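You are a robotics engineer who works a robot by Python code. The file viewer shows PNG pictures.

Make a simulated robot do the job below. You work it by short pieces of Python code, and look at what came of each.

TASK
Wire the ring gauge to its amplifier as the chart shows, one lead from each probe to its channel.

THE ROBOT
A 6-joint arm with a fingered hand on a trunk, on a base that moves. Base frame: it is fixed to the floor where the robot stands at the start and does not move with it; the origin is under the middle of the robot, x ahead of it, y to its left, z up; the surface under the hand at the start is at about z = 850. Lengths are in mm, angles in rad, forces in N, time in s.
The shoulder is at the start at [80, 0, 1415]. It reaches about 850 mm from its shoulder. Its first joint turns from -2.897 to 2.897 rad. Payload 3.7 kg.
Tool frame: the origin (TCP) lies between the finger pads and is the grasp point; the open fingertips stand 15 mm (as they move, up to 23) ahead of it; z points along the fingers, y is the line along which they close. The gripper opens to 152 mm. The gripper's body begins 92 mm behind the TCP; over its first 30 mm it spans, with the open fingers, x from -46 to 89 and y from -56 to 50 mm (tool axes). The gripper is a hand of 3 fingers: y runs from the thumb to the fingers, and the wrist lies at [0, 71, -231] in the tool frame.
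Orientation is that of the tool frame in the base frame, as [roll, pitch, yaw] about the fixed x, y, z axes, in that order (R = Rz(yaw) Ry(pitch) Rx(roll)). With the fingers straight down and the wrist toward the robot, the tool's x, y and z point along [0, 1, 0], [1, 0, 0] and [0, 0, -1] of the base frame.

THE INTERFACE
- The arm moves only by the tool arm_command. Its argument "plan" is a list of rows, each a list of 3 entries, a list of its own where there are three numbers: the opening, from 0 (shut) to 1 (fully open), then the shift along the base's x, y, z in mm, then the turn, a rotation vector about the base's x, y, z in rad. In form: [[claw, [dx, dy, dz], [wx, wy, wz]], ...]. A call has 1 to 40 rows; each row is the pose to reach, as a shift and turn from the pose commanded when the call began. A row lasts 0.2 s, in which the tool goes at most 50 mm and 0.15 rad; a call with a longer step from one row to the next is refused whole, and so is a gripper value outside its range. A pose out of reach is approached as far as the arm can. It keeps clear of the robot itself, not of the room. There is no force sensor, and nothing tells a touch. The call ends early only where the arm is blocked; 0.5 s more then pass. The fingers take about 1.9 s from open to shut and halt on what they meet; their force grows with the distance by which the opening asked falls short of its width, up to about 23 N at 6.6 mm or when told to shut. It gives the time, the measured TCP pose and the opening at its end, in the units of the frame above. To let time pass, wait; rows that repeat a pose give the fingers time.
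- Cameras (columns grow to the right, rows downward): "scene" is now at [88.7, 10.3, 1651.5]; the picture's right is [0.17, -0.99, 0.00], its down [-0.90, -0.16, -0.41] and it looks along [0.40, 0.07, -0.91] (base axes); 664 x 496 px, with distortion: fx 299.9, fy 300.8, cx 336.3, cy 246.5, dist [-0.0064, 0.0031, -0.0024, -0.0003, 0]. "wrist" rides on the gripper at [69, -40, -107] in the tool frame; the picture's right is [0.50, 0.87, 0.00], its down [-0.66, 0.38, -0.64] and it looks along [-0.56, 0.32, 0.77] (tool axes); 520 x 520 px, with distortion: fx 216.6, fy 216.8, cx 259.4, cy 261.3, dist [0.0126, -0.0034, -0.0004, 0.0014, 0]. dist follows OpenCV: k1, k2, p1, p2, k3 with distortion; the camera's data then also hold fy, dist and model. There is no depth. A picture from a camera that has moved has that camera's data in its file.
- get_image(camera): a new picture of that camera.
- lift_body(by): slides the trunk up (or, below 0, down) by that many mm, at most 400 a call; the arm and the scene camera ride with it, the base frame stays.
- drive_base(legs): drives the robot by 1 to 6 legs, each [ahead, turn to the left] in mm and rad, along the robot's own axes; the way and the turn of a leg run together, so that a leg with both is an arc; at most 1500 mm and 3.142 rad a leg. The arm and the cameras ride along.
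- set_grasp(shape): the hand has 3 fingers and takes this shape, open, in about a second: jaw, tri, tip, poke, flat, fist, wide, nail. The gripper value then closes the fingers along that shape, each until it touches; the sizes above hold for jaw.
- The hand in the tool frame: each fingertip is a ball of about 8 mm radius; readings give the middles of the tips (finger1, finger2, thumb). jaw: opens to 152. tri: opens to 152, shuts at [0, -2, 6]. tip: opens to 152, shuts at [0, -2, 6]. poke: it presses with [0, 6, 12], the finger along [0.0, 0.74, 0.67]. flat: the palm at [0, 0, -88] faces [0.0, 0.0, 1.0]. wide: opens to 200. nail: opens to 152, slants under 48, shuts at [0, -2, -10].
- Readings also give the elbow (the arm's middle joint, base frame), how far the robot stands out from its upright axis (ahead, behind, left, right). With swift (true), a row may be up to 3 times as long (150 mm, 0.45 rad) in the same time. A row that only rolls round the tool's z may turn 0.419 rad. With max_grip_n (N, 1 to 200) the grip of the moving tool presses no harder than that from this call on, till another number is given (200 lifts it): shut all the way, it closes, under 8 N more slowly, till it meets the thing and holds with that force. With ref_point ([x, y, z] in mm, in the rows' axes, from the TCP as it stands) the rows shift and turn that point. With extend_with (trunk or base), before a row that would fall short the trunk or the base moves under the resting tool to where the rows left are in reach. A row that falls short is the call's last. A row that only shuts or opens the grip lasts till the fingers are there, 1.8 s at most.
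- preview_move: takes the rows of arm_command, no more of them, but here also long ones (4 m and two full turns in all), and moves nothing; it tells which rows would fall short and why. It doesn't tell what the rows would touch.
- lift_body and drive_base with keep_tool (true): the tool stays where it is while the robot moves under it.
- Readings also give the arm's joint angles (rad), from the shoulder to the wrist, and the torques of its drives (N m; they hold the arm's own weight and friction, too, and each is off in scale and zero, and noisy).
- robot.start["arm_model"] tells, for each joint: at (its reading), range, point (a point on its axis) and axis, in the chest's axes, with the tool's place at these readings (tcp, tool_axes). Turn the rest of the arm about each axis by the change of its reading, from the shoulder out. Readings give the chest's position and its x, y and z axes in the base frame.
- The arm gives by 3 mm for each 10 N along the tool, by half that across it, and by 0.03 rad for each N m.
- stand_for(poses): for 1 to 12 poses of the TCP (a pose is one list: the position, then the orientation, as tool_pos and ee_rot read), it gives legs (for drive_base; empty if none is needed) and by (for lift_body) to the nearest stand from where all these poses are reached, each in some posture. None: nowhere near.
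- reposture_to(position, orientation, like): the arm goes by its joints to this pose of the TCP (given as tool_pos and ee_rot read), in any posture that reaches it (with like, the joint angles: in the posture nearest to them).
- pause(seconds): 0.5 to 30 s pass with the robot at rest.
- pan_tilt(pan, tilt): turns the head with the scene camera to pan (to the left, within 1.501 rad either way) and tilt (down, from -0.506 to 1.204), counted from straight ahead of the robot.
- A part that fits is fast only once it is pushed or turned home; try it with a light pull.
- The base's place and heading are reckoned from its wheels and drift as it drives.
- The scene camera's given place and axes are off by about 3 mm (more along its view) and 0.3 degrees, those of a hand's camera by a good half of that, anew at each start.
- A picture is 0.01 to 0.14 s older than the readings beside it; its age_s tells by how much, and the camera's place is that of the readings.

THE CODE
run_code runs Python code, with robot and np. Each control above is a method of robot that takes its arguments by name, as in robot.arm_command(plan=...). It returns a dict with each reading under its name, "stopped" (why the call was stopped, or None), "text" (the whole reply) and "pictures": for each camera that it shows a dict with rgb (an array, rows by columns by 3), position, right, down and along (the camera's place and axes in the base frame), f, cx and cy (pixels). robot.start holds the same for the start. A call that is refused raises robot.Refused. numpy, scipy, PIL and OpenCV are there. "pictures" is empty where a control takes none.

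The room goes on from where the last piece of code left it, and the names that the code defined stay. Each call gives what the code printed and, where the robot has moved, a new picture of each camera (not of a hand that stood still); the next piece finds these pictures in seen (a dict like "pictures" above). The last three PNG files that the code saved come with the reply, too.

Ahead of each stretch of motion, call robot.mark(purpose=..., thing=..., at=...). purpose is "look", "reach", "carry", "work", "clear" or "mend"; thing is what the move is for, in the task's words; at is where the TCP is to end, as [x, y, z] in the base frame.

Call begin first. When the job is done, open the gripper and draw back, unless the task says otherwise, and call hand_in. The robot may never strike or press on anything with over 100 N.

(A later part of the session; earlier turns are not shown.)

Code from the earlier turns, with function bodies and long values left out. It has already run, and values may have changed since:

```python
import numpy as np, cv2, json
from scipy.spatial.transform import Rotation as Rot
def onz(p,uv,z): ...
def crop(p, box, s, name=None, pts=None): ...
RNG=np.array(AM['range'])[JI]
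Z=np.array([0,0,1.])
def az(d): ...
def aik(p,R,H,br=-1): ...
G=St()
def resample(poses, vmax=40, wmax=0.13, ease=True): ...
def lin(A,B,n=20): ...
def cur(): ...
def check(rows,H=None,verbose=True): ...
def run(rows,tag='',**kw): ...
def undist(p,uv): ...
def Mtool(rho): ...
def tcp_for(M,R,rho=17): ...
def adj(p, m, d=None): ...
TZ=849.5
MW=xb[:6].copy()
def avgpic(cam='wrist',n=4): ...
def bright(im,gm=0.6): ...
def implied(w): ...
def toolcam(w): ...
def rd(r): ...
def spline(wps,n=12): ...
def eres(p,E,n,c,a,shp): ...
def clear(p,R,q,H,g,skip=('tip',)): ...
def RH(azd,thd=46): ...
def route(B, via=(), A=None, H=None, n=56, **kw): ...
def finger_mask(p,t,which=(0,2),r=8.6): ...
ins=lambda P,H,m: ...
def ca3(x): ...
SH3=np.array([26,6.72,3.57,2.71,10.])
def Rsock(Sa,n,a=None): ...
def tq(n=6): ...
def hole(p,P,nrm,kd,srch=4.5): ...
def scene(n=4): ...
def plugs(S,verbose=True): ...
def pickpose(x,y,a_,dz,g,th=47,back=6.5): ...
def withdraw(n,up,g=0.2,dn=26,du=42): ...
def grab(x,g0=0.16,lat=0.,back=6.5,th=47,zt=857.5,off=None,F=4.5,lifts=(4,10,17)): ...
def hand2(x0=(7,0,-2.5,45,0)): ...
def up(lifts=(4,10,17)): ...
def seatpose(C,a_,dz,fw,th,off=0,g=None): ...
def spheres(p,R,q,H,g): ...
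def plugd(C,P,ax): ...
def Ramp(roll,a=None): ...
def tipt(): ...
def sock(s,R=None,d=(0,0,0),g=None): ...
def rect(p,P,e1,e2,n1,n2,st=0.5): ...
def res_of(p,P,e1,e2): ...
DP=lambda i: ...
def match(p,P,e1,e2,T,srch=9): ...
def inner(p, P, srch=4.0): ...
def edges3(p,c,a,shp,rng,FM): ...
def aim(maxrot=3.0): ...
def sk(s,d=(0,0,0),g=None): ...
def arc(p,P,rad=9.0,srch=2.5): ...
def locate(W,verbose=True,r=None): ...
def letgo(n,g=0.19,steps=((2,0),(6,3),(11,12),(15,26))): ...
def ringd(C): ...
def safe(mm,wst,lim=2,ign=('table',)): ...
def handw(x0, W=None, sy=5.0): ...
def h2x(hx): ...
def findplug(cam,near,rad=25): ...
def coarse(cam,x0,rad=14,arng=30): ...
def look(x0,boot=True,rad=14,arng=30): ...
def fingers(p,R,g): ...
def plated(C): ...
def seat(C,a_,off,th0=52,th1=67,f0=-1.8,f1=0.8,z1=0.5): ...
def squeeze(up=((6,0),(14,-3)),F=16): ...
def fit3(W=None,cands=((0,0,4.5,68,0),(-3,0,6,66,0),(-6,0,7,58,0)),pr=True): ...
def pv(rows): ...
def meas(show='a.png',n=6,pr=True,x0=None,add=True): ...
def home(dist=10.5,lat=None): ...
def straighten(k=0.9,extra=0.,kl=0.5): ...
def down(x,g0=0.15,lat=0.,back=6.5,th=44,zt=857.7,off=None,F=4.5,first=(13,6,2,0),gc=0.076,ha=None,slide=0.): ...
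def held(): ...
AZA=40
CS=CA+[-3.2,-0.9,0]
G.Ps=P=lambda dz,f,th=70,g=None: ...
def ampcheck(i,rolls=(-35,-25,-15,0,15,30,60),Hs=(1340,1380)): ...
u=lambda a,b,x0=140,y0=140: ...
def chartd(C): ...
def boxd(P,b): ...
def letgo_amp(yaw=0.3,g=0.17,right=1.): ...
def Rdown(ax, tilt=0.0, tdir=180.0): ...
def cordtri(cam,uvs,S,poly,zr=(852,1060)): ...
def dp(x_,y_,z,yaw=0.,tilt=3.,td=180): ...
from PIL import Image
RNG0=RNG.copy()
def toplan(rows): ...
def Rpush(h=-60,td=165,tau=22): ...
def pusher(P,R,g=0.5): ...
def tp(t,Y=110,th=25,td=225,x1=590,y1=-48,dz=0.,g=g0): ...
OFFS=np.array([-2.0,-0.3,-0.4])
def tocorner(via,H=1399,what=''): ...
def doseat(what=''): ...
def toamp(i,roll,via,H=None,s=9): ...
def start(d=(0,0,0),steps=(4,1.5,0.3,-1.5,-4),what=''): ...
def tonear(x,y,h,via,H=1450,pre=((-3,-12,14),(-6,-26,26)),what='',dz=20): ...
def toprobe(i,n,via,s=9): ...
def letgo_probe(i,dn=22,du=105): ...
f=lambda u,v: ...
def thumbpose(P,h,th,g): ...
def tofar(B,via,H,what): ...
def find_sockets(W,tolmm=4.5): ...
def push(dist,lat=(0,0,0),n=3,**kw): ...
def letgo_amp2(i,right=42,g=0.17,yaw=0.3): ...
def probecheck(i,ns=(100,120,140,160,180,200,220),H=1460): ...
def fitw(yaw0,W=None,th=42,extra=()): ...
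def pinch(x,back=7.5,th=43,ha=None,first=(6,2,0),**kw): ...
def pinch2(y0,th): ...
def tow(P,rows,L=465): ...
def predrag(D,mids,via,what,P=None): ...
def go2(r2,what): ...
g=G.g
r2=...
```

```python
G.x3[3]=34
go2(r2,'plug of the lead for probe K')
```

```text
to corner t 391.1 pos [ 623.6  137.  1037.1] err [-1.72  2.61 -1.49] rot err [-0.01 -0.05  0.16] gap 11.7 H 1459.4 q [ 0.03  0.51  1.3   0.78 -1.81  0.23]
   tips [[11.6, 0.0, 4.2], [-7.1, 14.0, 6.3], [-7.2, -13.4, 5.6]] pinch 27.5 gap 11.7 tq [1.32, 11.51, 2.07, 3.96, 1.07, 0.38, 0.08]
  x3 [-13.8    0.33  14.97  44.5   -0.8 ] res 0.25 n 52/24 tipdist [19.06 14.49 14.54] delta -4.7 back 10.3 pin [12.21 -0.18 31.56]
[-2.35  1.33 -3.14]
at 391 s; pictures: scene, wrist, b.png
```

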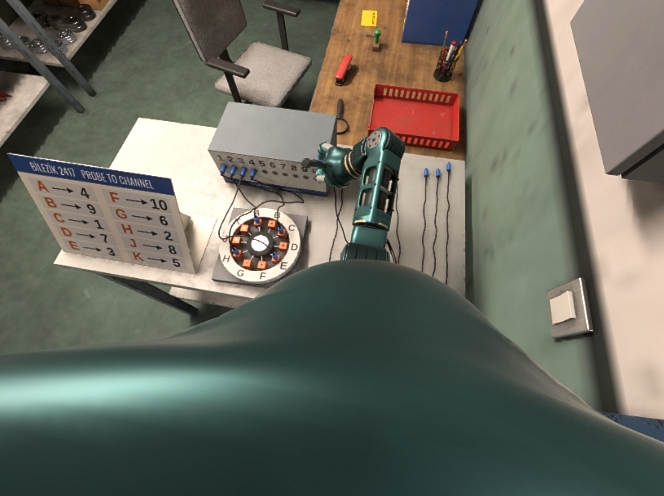

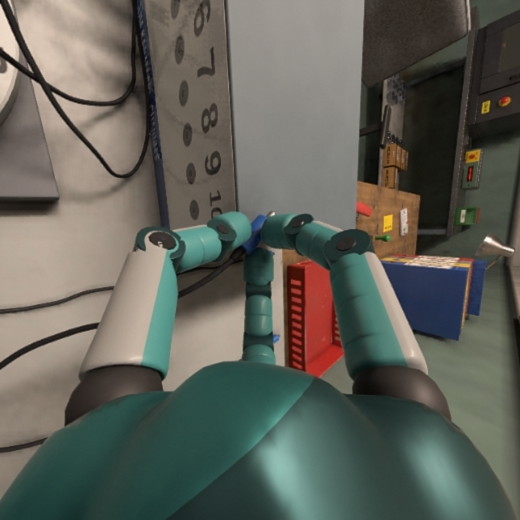

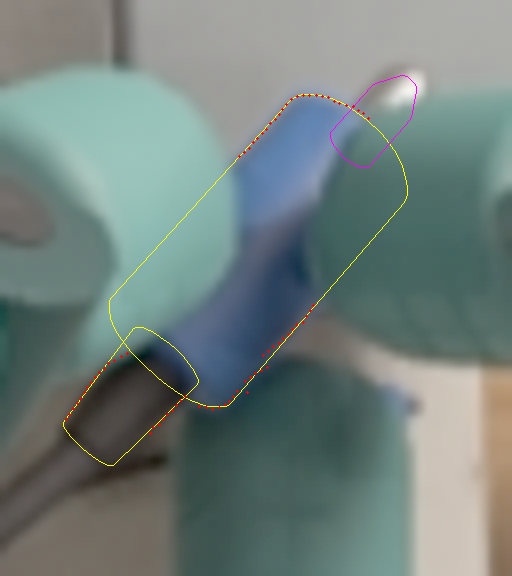

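```python
doseat('plug of the lead for probe K')
a0=G.a.copy(); tp0=tipt(); probecheck(9,ns=(215,225,235,245),H=G.H)
```

```text
touch t 392.2 pos [ 621.2  134.8 1028.9] err [-4.14  0.39 -0.48] rot err [-0.07  0.31  0.13] gap 14.3 H 1459.4 q [ 0.04  0.5   1.28  0.79 -1.78  0.2 ]
press t 393.7 pos [ 623.4  135.9 1018. ] err [-1.83  1.58 -1.39] rot err [-0.1   0.04 -0.01] gap 14.2 H 1458.3 q [ 0.1   0.4   1.21  0.96 -1.57 -0.11]
   tips [[17.0, -0.1, 6.2], [-7.2, 14.1, 5.9], [-7.8, -12.9, 5.9]] pinch 27.0 gap 14.2 tq [0.16, 9.52, 1.93, 2.64, 0.65, 0.27, 0.25]
  x3 [  0.81  -0.24   7.1   66.27 -11.6 ] res 0.29 n 72/53 tipdist [14.83 15.24 15.31] pin tip [12.09 -5.99 31.65] 
squeeze t 395.9 pos [ 618.8  133.7 1033.2] err [-4.14  1.31 -0.89] rot err [-0.16  0.09 -0.04] gap 12.9 H 1458.9 q [ 0.1   0.39  1.28  0.96 -1.61 -0.06]
   tips [[12.6, 0.1, 5.1], [-7.1, 11.0, 5.3], [-6.4, -11.1, 5.0]] pinch 22.1 gap 12.9 tq [1.03, 11.0, 2.14, 3.88, 1.41, 0.58, -0.04]
  x3 [ 0.25 -0.1   5.9  71.36 -8.89] res 0.25 n 51/52 tipdist [12.04 12.53 12.81] pin tip [ 8.9  -4.33 31.65] 
K 215 m 0.84 / 0.54 [-0.64 -1.17 -1.64]  g0.00 nb 0.5 g0.19 nb -0.1 {'ring': (11, 'knuck')}
K 225 m 0.95 / 0.63 [-0.52 -1.05 -1.85]  g0.00 nb 5.5 g0.19 nb 5.8 {'ring': (11, 'knuck')}
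K 235 m 0.91 / 0.71 [-0.37 -0.96 -2.09]  g0.00 nb 10.7 g0.19 nb 11.9 {'ring': (11, 'knuck')}
K 245 m 0.65 / 0.57 [-0.19 -0.89 -2.36]  g0.00 nb 15.6 g0.19 nb 17.7 {'ring': (11, 'knuck')}
at 396 s; pictures: scene, wrist, a.png
```

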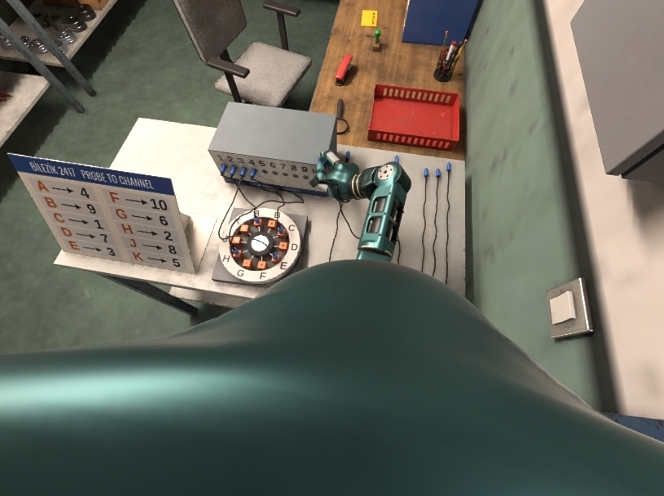

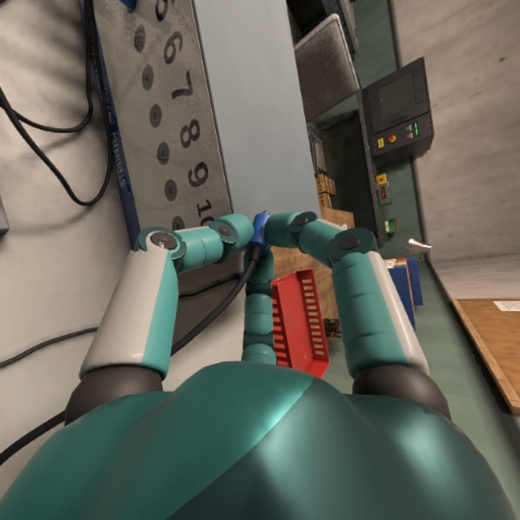

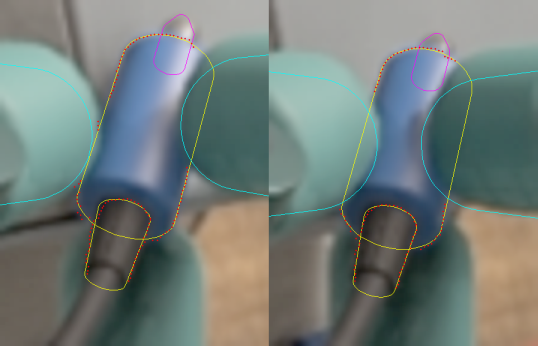

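```python
e=toprobe(9,230,[(560,190,1060),(470,330,1040)])
```

```text
rows 25 margin 0.31 max dq 0.09 q end [-0.78  0.31  1.43 -0.44 -1.06 -2.  ] {'amp': (15, 'knuck', 0), 'plate': (51, 'knuck', 24), 'ring': (31, 'knuck', 24), 'p7': (52, 'knuck', 22), 'p0': (14, 'knuck', 24)}
every row is in reach
to probe t 401.3 pos [449.5 352.7 937.7] err [-2.3   2.5  -0.95] rot err [-0.11 -0.25  0.25] gap 12.6 H 1459.3 q [-0.79  0.3   1.43 -0.44 -1.06 -2.  ]
   tips [[12.3, -0.9, 5.2], [-6.5, 10.5, 4.8], [-6.8, -11.8, 5.8]] pinch 22.3 gap 12.6 tq [0.87, 9.58, 1.73, 4.92, -0.23, 0.95, 0.12]
  x3 [-0.56 -0.69  5.5  74.02 -2.19] res 0.27 n 50/31 tipdist [12.77 12.72 12.2 ] pin tip [ 6.87 -1.72 31.93] 
  locate p6 arc 0 sd [0.62 0.42 0.62] res 0.1 tool-cmd [-3.32  1.75 -1.18]
  tip-socket [-4.12  4.88  8.6 ] axis off 7.2 deg [-0.06  0.11 -0.99]
  px [396.2 158.9] at 818 -75 az 2
  px [448.4 166.1] at 817 -255 az -4
  px [223.  168.2] at 678 507 az 8
  px [232.9 169.7] at 677 471 az 7
  px [242.9 171.1] at 678 436 az 2
  px [425.6 172. ] at 779 -179 az -4
  px [252.6 172.6] at 677 401 az 7
  px [437.6 172.5] at 784 -220 az -1
  px [346.3 223.9] at 536 56 az 40
at 401 s; pictures: scene, wrist, a.png, s.png
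```

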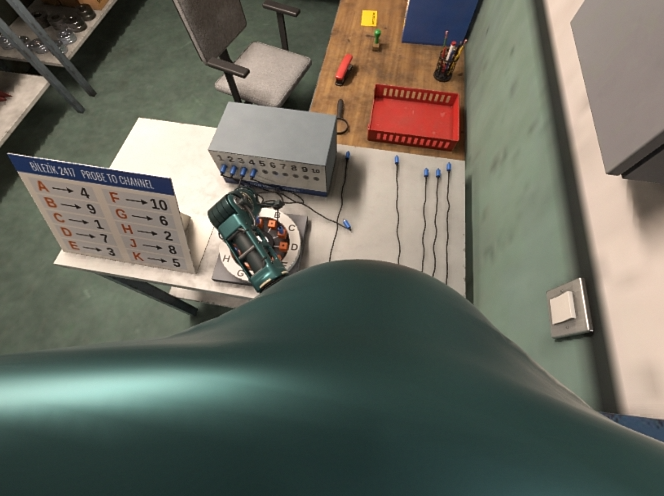

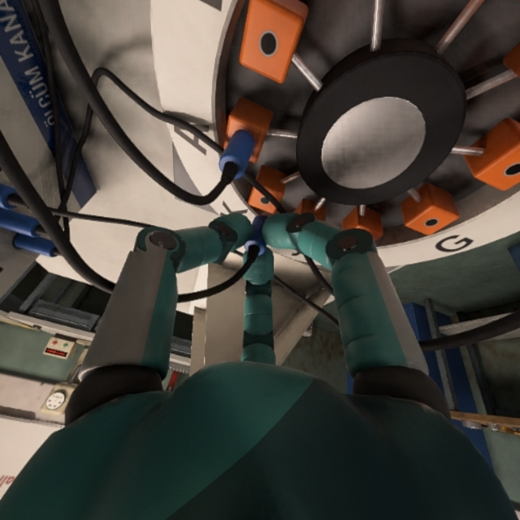

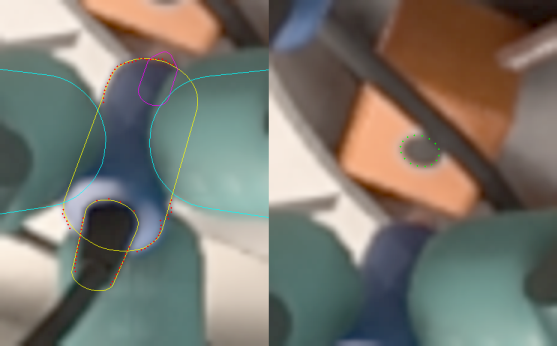

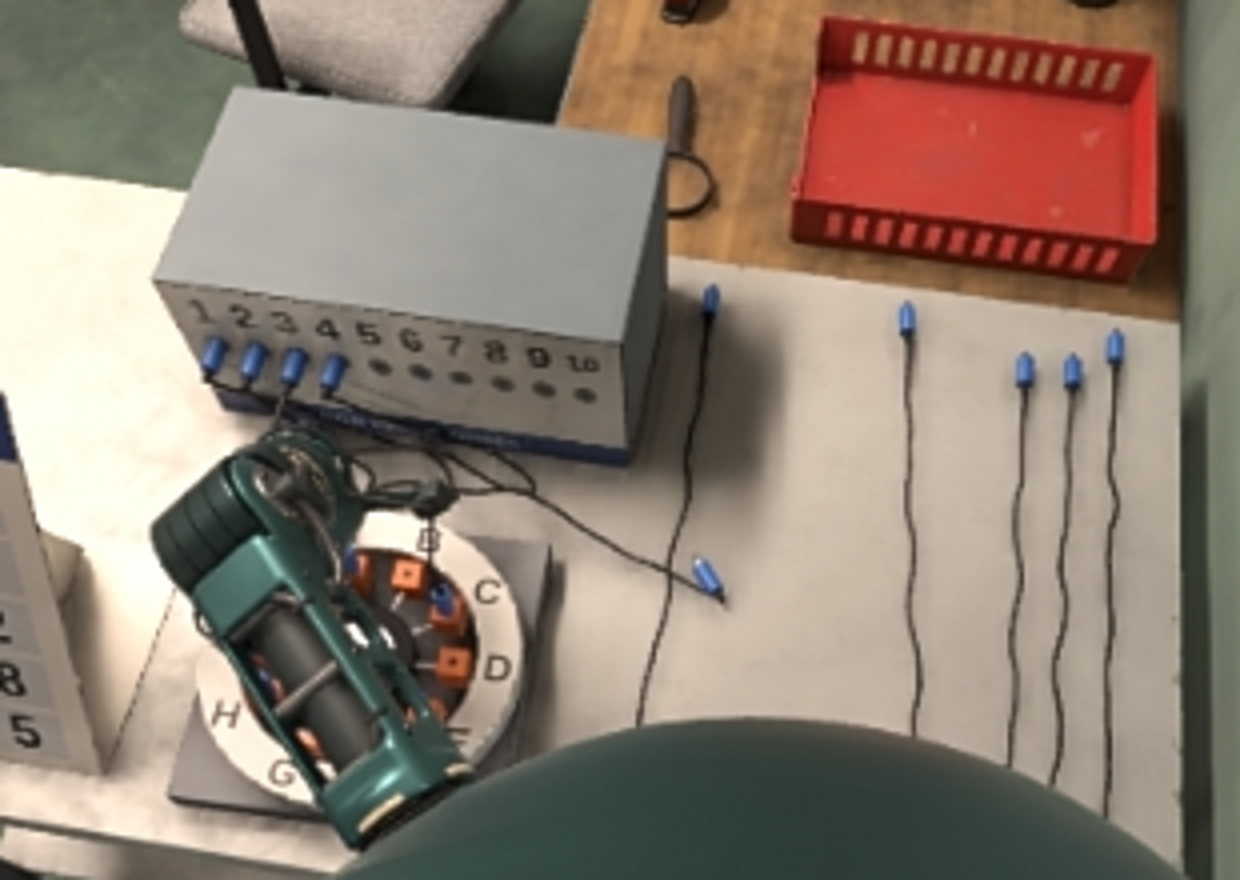

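```python
G.off=G.pt-G.p; v=np.cross(G.Rt@G.a,G.Sa); G.Rs=Rot.from_rotvec(v*0.85).as_matrix()@G.R; G.dR=G.Rt@G.R.T
m_=lin(cur(),sk(6),2); rows=[m_[1],m_[2],sk(3)]; mm,dq,wst=check(rows+[sk(-9)]); safe(mm,wst,lim=0)
robot.mark(purpose='work',thing='plug into probe K',at=[float(v) for v in sk(-9)[0]])
r=run(rows,'aim'); rd(r); e=meas()
```

```text
rows 4 margin 0.92 max dq 0.06 q end [-0.83  0.33  1.33 -0.58 -1.04 -1.94] {'table': (57, 'knuck', 3), 'plate': (35, 'knuck', 3), 'ring': (15, 'knuck', 3), 'p7': (52, 'knuck', 3), 'p0': (9, 'knuck', 3), 'p2': (58, 'fing', 3)}
aim t 402.2 pos [450.6 350.7 933.2] err [-3.51  2.44 -0.17] rot err [ 0.11 -0.16 -0.2 ] gap 12.6 H 1459.3 q [-0.84  0.32  1.38 -0.57 -1.08 -1.95]
   tips [[12.3, -0.9, 5.2], [-6.5, 10.5, 4.8], [-6.8, -11.8, 5.8]] pinch 22.3 gap 12.6 tq [1.46, 10.01, 1.89, 4.95, -0.33, 0.87, 0.13]
  x3 [-0.46 -0.71  5.4  73.75 -2.33] res 0.20 n 50/32 tipdist [12.6  12.63 12.38] pin tip [ 7.06 -1.8  31.81] 
  locate p1 p6 arc 0 sd [0.21 0.18 0.24] res 0.5 tool-cmd [-3.22  1.01 -0.42]
  tip-socket [ 0.16 -0.88  3.84] axis off 0.9 deg [-0.01  0.01 -1.  ]
at 402 s; pictures: scene, wrist, a.png
```

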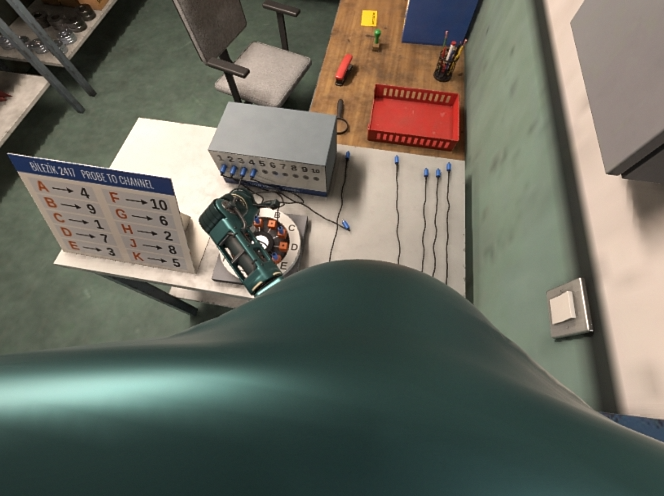

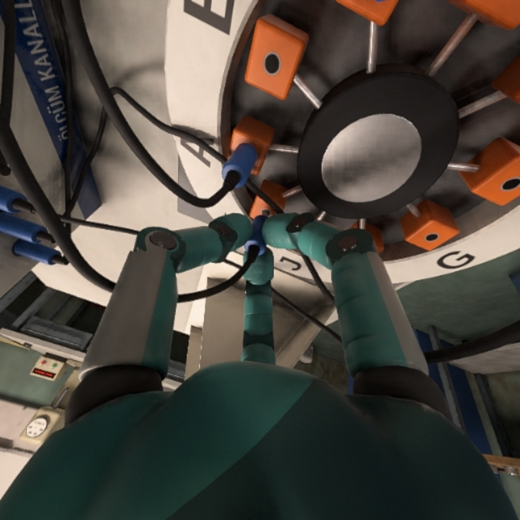

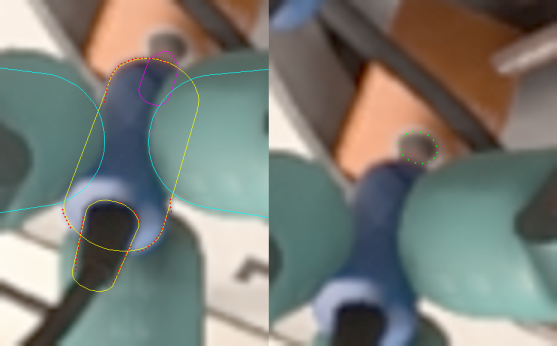

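```python
e=start(steps=(1.5,0.3,-1.5,-4),what='plug into probe K')
if e@G.Sa>1.0 and np.degrees(np.arccos((G.Rt@G.a)@G.Sa))<2.3 and np.linalg.norm(e-G.Sa*(e@G.Sa))<1.5: print(home(10.3))
```

```text
rows 5 margin 0.91 max dq 0.02 q end [-0.84  0.33  1.32 -0.59 -1.04 -1.93] {'table': (56, 'knuck', 4), 'plate': (34, 'knuck', 4), 'ring': (14, 'knuck', 4), 'p7': (52, 'knuck', 4), 'p0': (10, 'knuck', 4)}
in t 403.4 pos [449.8 352.9 925.9] err [-4.    3.42  0.35] rot err [-0.08 -0.18  0.03] gap 12.6 H 1459.1 q [-0.84  0.33  1.34 -0.59 -1.06 -1.94]
   tips [[12.0, -0.0, 5.0], [-5.3, 11.0, 3.6], [-6.8, -11.8, 5.8]] pinch 23.0 gap 12.6 tq [0.81, 8.97, 2.04, 3.59, -0.1, 0.65, 0.2]
  x3 [-0.44 -0.77  4.97 72.14 -3.35] res 0.20 n 51/31 tipdist [12.42 12.47 12.41] pin tip [ 7.66 -2.32 31.15] 
  locate p1 p6 arc 0 sd [0.21 0.18 0.24] res 0.6 tool-cmd [-2.95  1.26  1.2 ]
  tip-socket [ 0.22 -0.75 -1.95] axis off 1.8 deg [-0.01 -0.03 -1.  ]
push t 404.5 pos [450.7 352.  918.1] err [-2.99  2.15  2.85] rot err [ 0.03 -0.2   0.03] gap 12.7 H 1459.5 q [-0.84  0.33  1.31 -0.6  -1.03 -1.92]
   tips [[11.8, 0.6, 3.7], [-5.3, 11.0, 3.6], [-6.1, -11.2, 7.0]] pinch 22.5 gap 12.7 tq [0.99, 7.69, 2.78, 2.25, 0.15, 0.51, 0.15]
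  x3 [-0.45 -0.82  4.59 71.55 -2.61] res 0.17 n 50/31 tipdist [12.4  12.54 12.33] pin tip [ 7.8  -2.01 30.73] 
  locate p1 p6 arc 0 sd [0.19 0.16 0.22] res 0.3 tool-cmd [-2.64  1.3   4.16]
  tip-socket [ 0.03 -0.31 -8.91] axis off 2.1 deg [-0.02 -0.03 -1.  ]
  depth 8.9, give 4.6
push t 405.6 pos [450.1 351.9 920.9] err [-3.59  2.05 -0.93] rot err [-0.22  0.11 -0.06] gap 12.4 H 1459.2 q [-0.84  0.33  1.32 -0.6  -1.05 -1.93]
   tips [[11.3, 0.8, 4.0], [-5.4, 10.4, 4.5], [-7.7, -11.4, 5.7]] pinch 21.9 gap 12.4 tq [1.06, 10.39, 2.32, 4.78, -0.4, 0.8, 0.17]
  x3 [-0.68 -0.81  5.35 72.49 -3.43] res 0.18 n 51/28 tipdist [12.67 12.42 12.27] pin tip [ 7.38 -2.41 31.56] 
  locate p1 p6 arc 0 sd [0.19 0.17 0.22] res 0.3 tool-cmd [-3.07  0.97 -1.44]
  tip-socket [ 0.14 -0.53 -8.64] axis off 1.8 deg [-0.   -0.03 -1.  ]
  pulled: depth 8.6, give -1.0
True
at 406 s; pictures: scene, wrist, a.png
```

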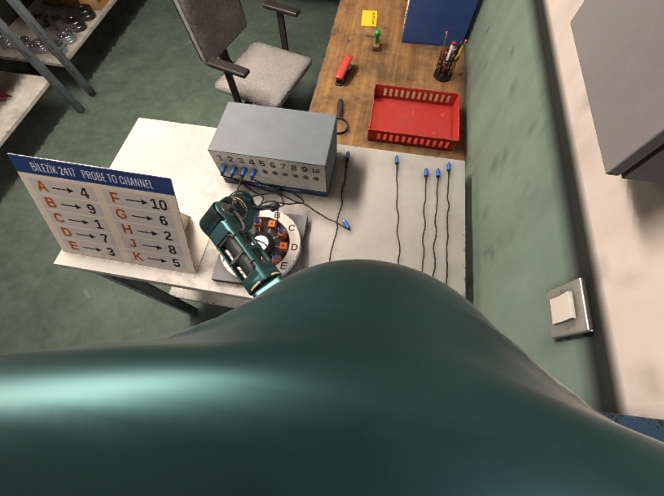

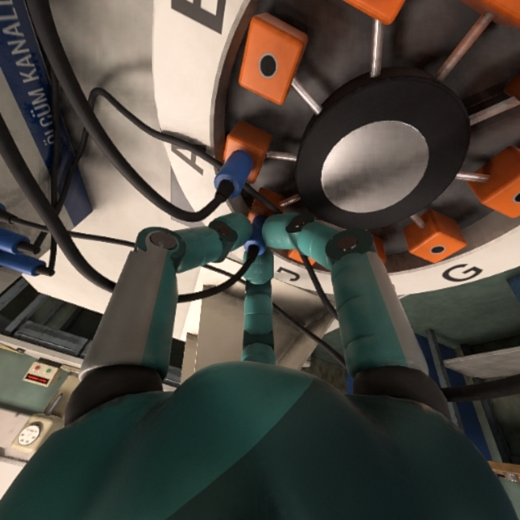

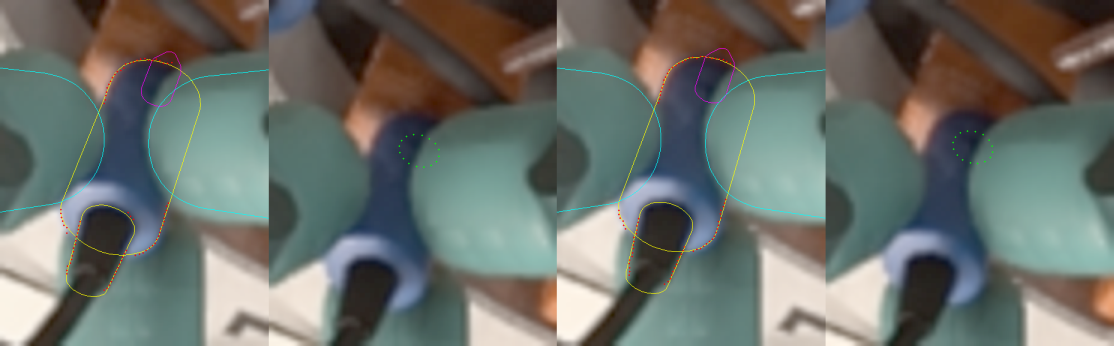

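```python
pl=letgo_probe(9,dn=14)
S=G.Sc; crop(S,(290,170,400,260),10,'b.png')
```

```text
rows 6 margin 0.62 max dq 0.14 q end [-0.84  0.34  1.72 -0.51 -1.39 -2.16] {'table': (55, 'knuck', 1), 'plate': (33, 'knuck', 1), 'ring': (13, 'knuck', 1), 'p7': (49, 'knuck', 1), 'p0': (11, 'knuck', 0), 'p2': (58, 'fing', 1), 'p9': (8, 'knuck', 0)}
every row is in reach
let go t 407.9 pos [ 443.4  340.8 1024.8] err [-1.29  1.67 -2.03] rot err [-0.07 -0.13 -0.01] gap 24.1 H 1459.3 q [-0.84  0.34  1.71 -0.52 -1.38 -2.15]
  px [396.3 159. ] at 817 -76 az 4
  px [448.4 165.9] at 818 -255 az -3
  px [243.5 170. ] at 682 435 az 22
  px [425.6 172.1] at 778 -179 az -1
  px [252.6 172.6] at 677 401 az 7
  px [437.6 172.5] at 783 -220 az -1
  px [342.8 225.6] at 529 66 az 33
  px [274.7 255.8] at 393 250 az 15
at 408 s; pictures: scene, wrist, s.png, b.png
```

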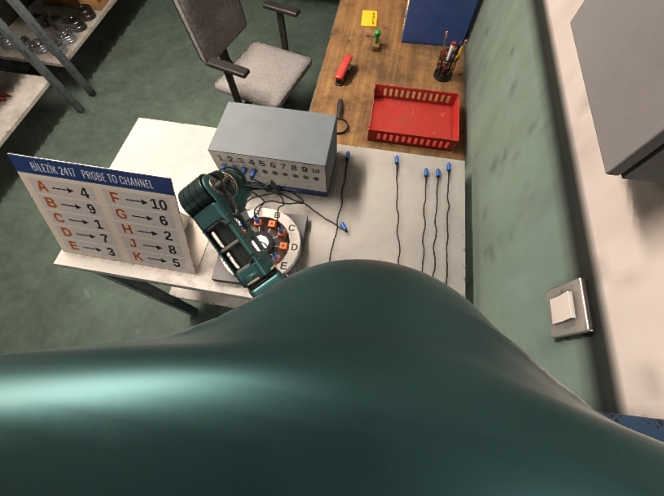

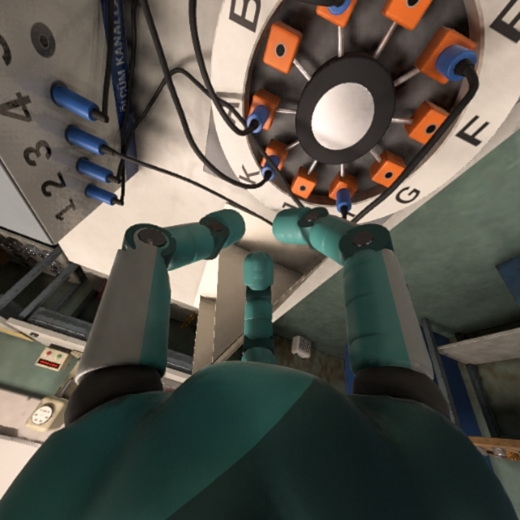

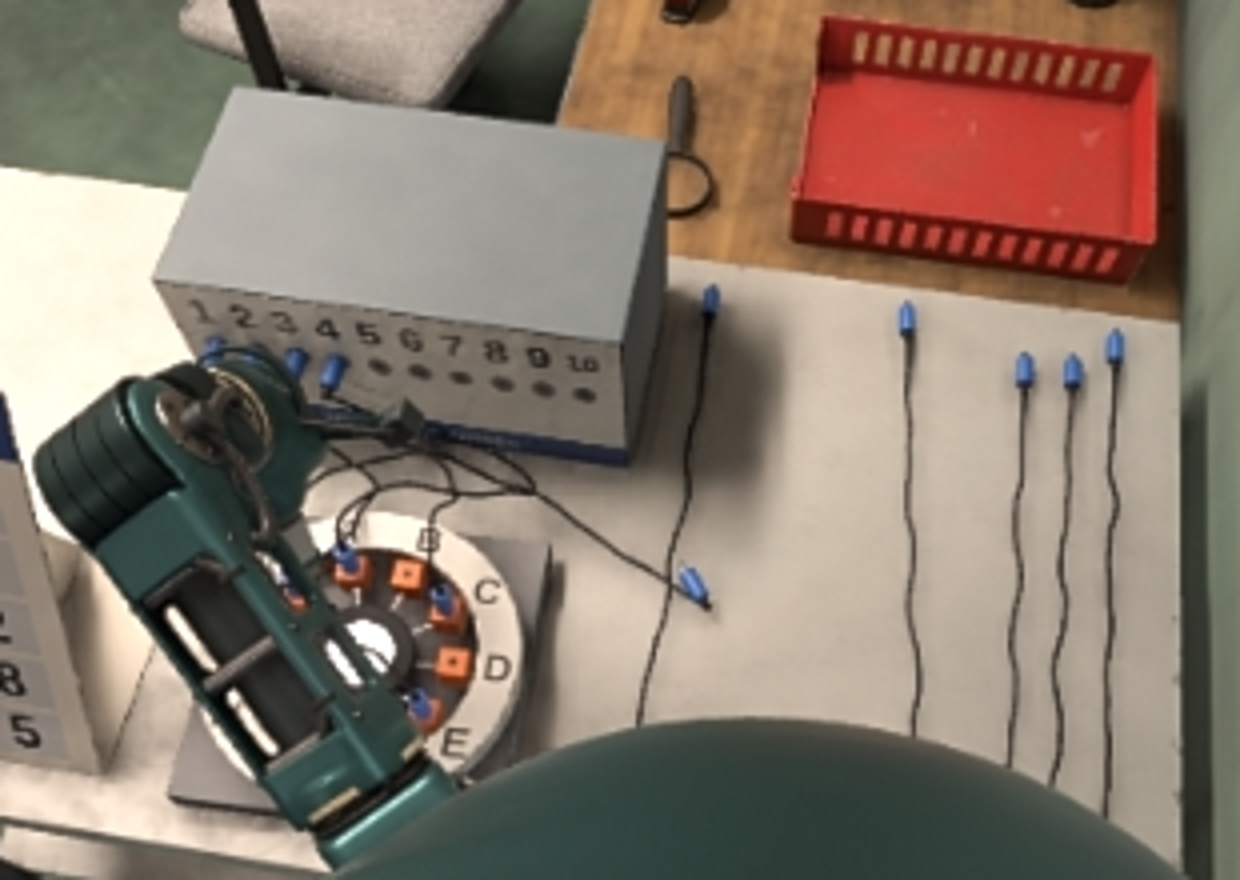

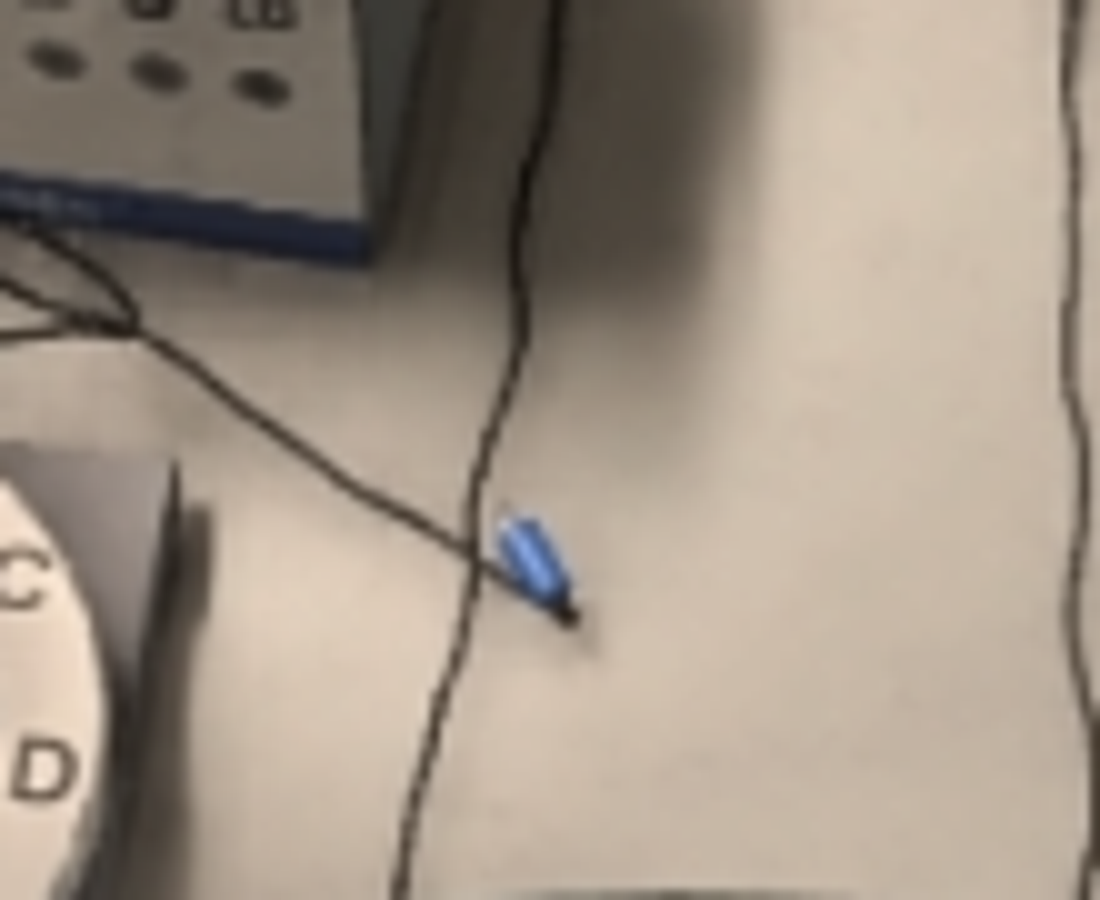

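```python
print(coarse(S,[528,66,36],rad=6,arng=15))
for H in (1460,1430,1400):
  for th in (18,24,30):
    print(H,th,[(h,[round(float(aik(*pickpose(534,71,h,dz,0.12,th=th,back=0)[:2],H)[1]),2) for dz in (4,22)]) for h in (15,25,35)],[round(float(aik(*pickpose(590,-5,h,0,0.12,th=42,back=0)[:2],H)[1]),2) for h in (-50,-65)])
P_=pickpose(534,71,28,4,0.12,th=24,back=0); print({k:v for k,v in clear(P_[0],P_[1],aik(P_[0],P_[1],1460)[0],1460,0.15).items() if v[0]<60})
```

```text
[526.98  64.28  37.97]
1460 18 [(15, [0.35, 0.28]), (25, [0.29, 0.22]), (35, [0.25, 0.17])] [0.58, 0.41]
1460 24 [(15, [0.39, 0.32]), (25, [0.32, 0.25]), (35, [0.27, 0.19])] [0.58, 0.41]
1460 30 [(15, [0.45, 0.38]), (25, [0.36, 0.3]), (35, [0.3, 0.23])] [0.58, 0.41]
1430 18 [(15, [0.23, 0.17]), (25, [0.17, 0.1]), (35, [0.12, 0.05])] [0.8, 0.62]
1430 24 [(15, [0.28, 0.22]), (25, [0.2, 0.14]), (35, [0.14, 0.08])] [0.8, 0.62]
1430 30 [(15, [0.34, 0.29]), (25, [0.26, 0.2]), (35, [0.18, 0.12])] [0.8, 0.62]
1400 18 [(15, [0.13, 0.08]), (25, [0.06, 0.0]), (35, [0.01, -0.06])] [1.0, 0.79]
1400 24 [(15, [0.18, 0.13]), (25, [0.1, 0.05]), (35, [0.04, -0.02])] [1.0, 0.79]
1400 30 [(15, [0.25, 0.2]), (25, [0.16, 0.1]), (35, [0.08, 0.02])] [1.0, 0.79]
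{'table': (7, 'knuck')}
at 408 s; pictures: none, as the robot has not moved
```

```python
B=pickpose(527+2,64.3-2,33,24,0.14,th=24,back=-7)
tofar(B,[(480,250,1060),(520,120,1010),B[0]+[0,4,45]],1459,'other plug of the lead from probe K')
x,im=look([527,64.3,38],rad=8,arng=15); Image.fromarray(im).save('a.png'); Image.fromarray(bright(crop(G.W,(150,140,350,340),4),0.7)).save('w.png')
```

```text
rows 26 margin 0.13 max dq 0.13 q end [ 0.04  0.46  1.04  0.5  -1.82  0.35] {'table': (27, 'knuck', 25)}
rows 1 margin 0.19 max dq 0.00 q end [ 0.04  0.46  1.04  0.5  -1.82  0.35] {'table': (27, 'knuck', 0)}
every row is in reach
over t 413.6 pos [536.2  71.1 889.2] err [-3.03  2.15 -1.51] rot err [-0.07  0.12 -0.  ] gap 21.6 H 1459.3 q [ 0.03  0.45  1.05  0.5  -1.82  0.36]
   tips [[19.7, 0.3, 6.8], [-9.7, 17.4, 5.4], [-9.8, -17.2, 6.3]] pinch 34.6 gap 21.6 tq [0.28, 9.73, 1.88, 3.99, 0.72, 0.03, 0.13]
  coarse [526.77  63.31  37.06] lying [527.26  63.37  38.14] res 0.16 n 68 implied-cmd [-3.53  1.24 -0.55]
at 414 s; pictures: scene, wrist, a.png, w.png
```

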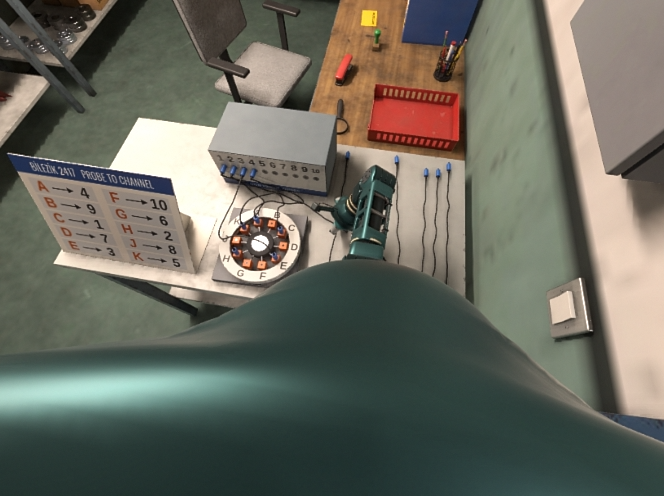

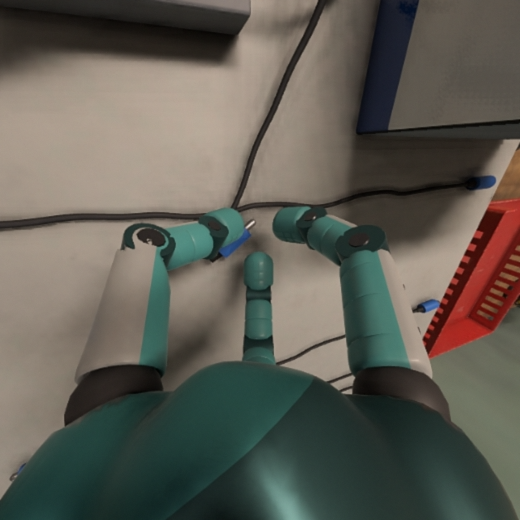

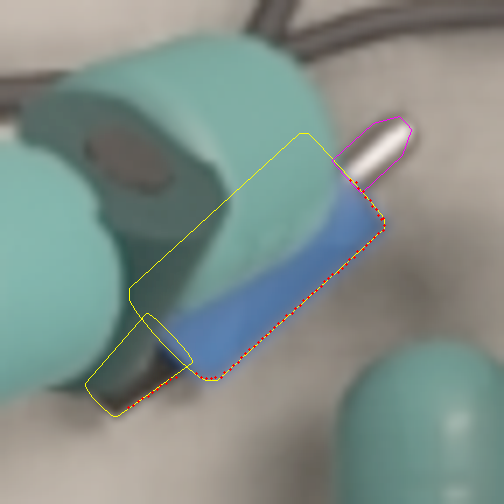

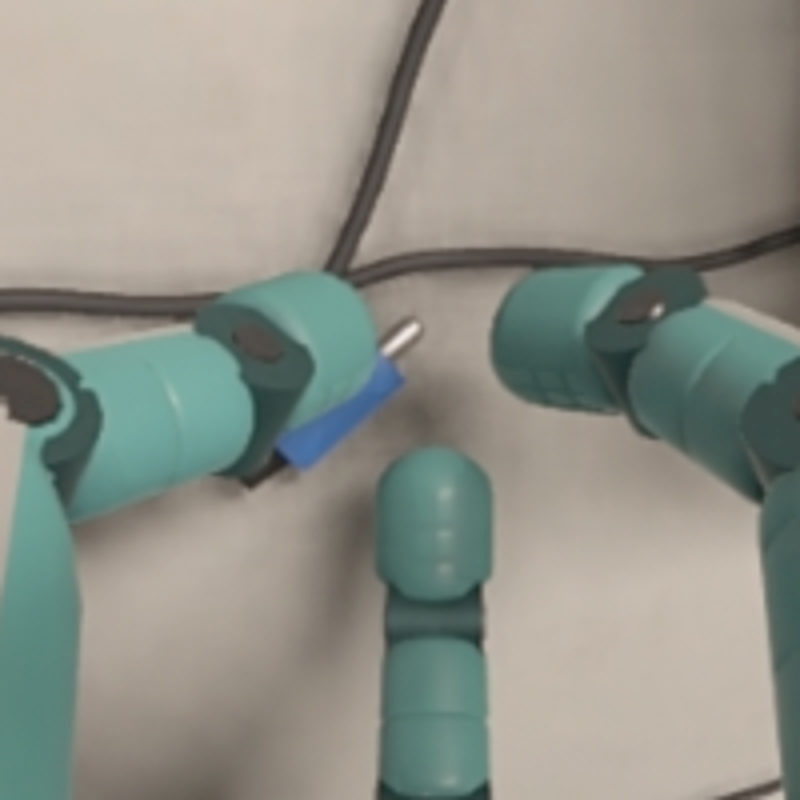

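```python
cam=adj(G.W,MW); V=np.array([x[0],x[1],0])-23*az(x[2])
for uv,z in (((338,272),6),((370,190),4),((420,30),2.5),((200,303),2),((440,260),2)):
    Q=onz(cam,(150+(uv[0]+.5)/4-.5,140+(uv[1]+.5)/4-.5),TZ+z); print(Q.round(1),'along %.1f lat %.1f'%((Q-V)@az(x[2]),(Q-V)@az(x[2]+90)))
```

```text
[529.9  86.9 856.7] along 39.6 lat 16.9
[536.7 100.3 854.7] along 53.3 lat 23.2
[546.5 125.1 853.2] along 76.3 lat 36.7
[505.8  82.3 852.7] along 17.8 lat 28.2
[550.8  86.8 852.7] along 56.0 lat 3.9
at 414 s; pictures: none, as the robot has not moved
```

```python
robot.mark(purpose='reach',thing='other plug of the lead from probe K',at=[float(v) for v in pickpose(x[0],x[1],x[2],5.5,0.1,th=24,back=-7)[0]])
r=down(x,g0=0.14,back=-7,th=24,zt=863.2,ha=33,first=(10,4,0),gc=0.035,F=4)
Image.fromarray(bright(crop(G.Wp,(190,170,330,310),6),0.7)).save('w.png')
```

```text
pinch t 415.7 pos [537.6  70.3 873.8] err [-2.68  1.26  0.56] rot err [-0.17  0.04 -0.04] gap 10.1 H 1459.3 q [ 0.03  0.47  0.95  0.49 -1.75  0.32]
   tips [[5.2, 0.0, 3.4], [-5.8, 11.0, 5.8], [-7.0, -12.1, 5.7]] pinch 23.1 gap 10.1 tq [0.79, 10.7, 2.2, 3.4, 0.83, 0.14, 0.04]
at 416 s; pictures: scene, wrist, w.png
```

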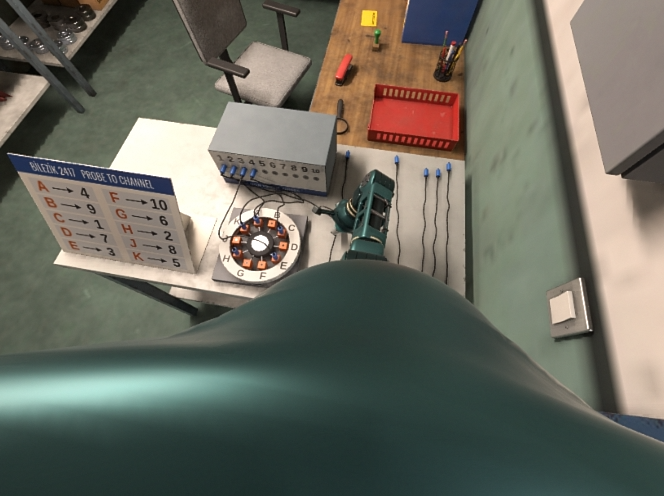

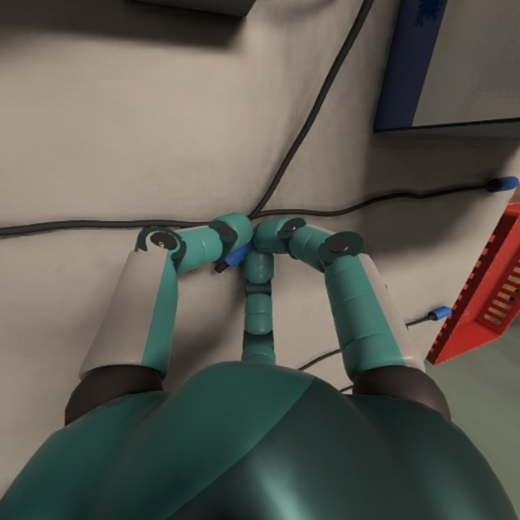

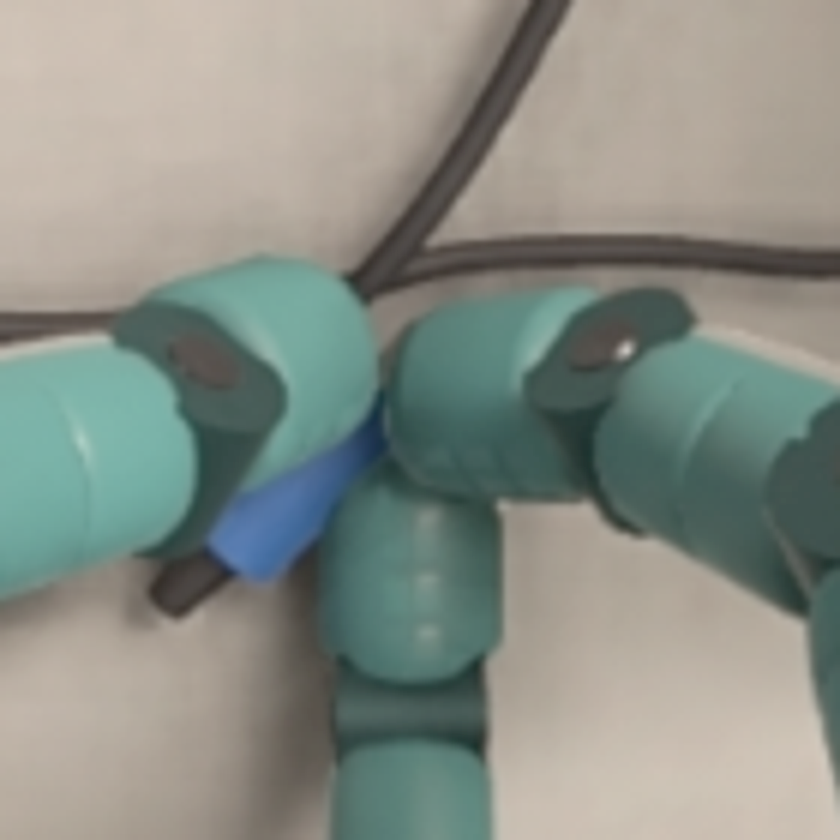

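```python
M0=G.p+G.R@Mtool(16); M1=np.array([582,-2,M0[2]]); g=G.g
def tq_(t,g=g,dz=0.):
    R=RH(33-88*t,24+16*t); return (tcp_for(M0+(M1-M0)*t+Z*dz,R,16),R,g)
rows=resample([tq_(t) for t in np.linspace(0,1,31)],wmax=0.14); mm,dq,wst=check(rows); safe(mm,wst)
robot.mark(purpose='work',thing='other plug of the lead from probe K: turn it into line with its cord',at=[float(v) for v in rows[-1][0]])
r=run(rows+[tq_(1,0.15)],'turn'); rd(r)
x,im=look([574,5,-50],rad=12,arng=30); Image.fromarray(im).save('a.png'); Image.fromarray(bright(crop(G.W,(150,140,350,340),4),0.7)).save('w.png')
```

```text
rows 13 margin 0.29 max dq 0.20 q end [-0.16  0.3   1.14  0.03 -0.78  1.93] {'amp': (40, 'cam', 9), 'table': (9, 'knuck', 6)}
turn t 419.3 pos [580.7  -3.  873. ] err [-2.49  0.7  -1.2 ] rot err [ 0.02 -0.04  0.2 ] gap 24.5 H 1459.3 q [-0.16  0.29  1.15  0.03 -0.79  1.93]
   tips [[19.6, 0.2, 6.5], [-9.9, 17.0, 5.1], [-9.9, -16.4, 5.7]] pinch 33.5 gap 24.5 tq [0.79, 9.77, 1.61, 4.32, 0.04, 1.03, 0.02]
  coarse [577.42   5.03 -44.66] lying [577.11   5.19 -46.53] res 0.32 n 117 implied-cmd [-2.11  1.9  -0.24]
at 419 s; pictures: scene, wrist, a.png, w.png
```

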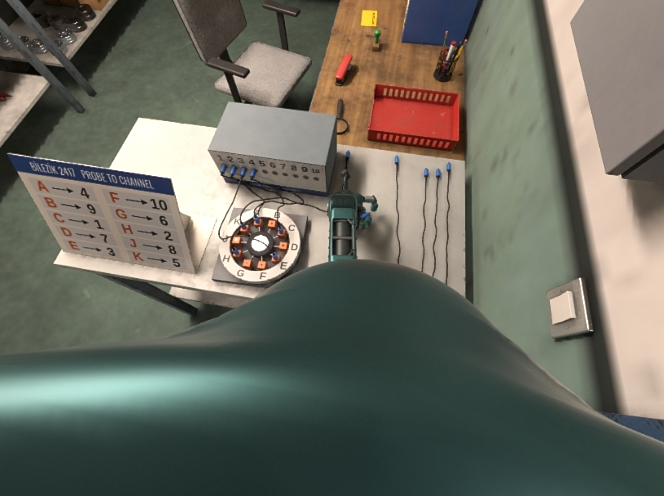

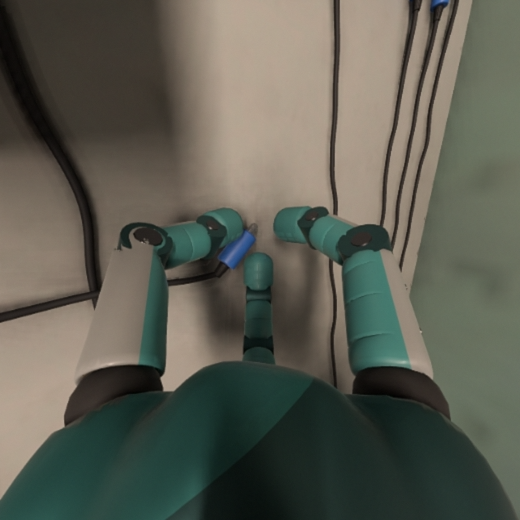

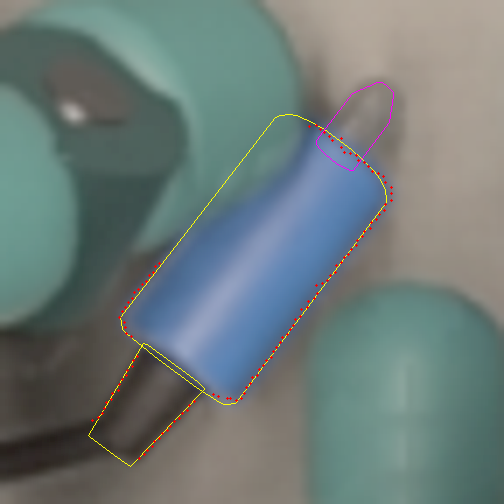

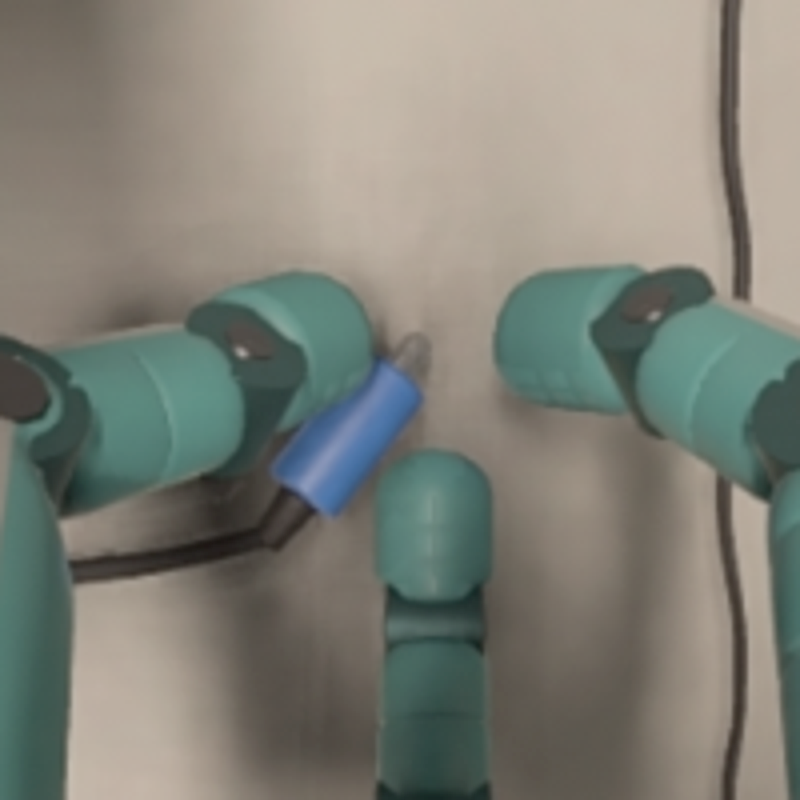

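```python
robot.mark(purpose='reach',thing='other plug of the lead from probe K',at=[float(v) for v in pickpose(x[0],x[1],x[2],0,0.1,th=43)[0]])
pinch(x,back=8.6,th=43,ha=x[2]+1,first=(5,2,0))
```

```text
Traceback (most recent call last):
  File "code274", line 2, in <module>
    pinch(x,back=8.6,th=43,ha=x[2]+1,first=(5,2,0))
    ~~~~~^^^^^^^^^^^^^^^^^^^^^^^^^^^^^^^^^^^^^^^^^^
  File "code260", line 10, in pinch
    down(x,g0=G.g,back=back,th=th,ha=ha,first=first,**kw); pinch2(0 if ha is None else (ha-x[2]+180)%360-180,th)
    ~~~~^^^^^^^^^^^^^^^^^^^^^^^^^^^^^^^^^^^^^^^^^^^^^^^^^
  File "code8", line 63, in run
    r=robot.arm_command(plan=toplan(ch),**kw)
Refused: row 1 steps farther than a row can; nothing moved
at 419 s; pictures: scene, wrist
```

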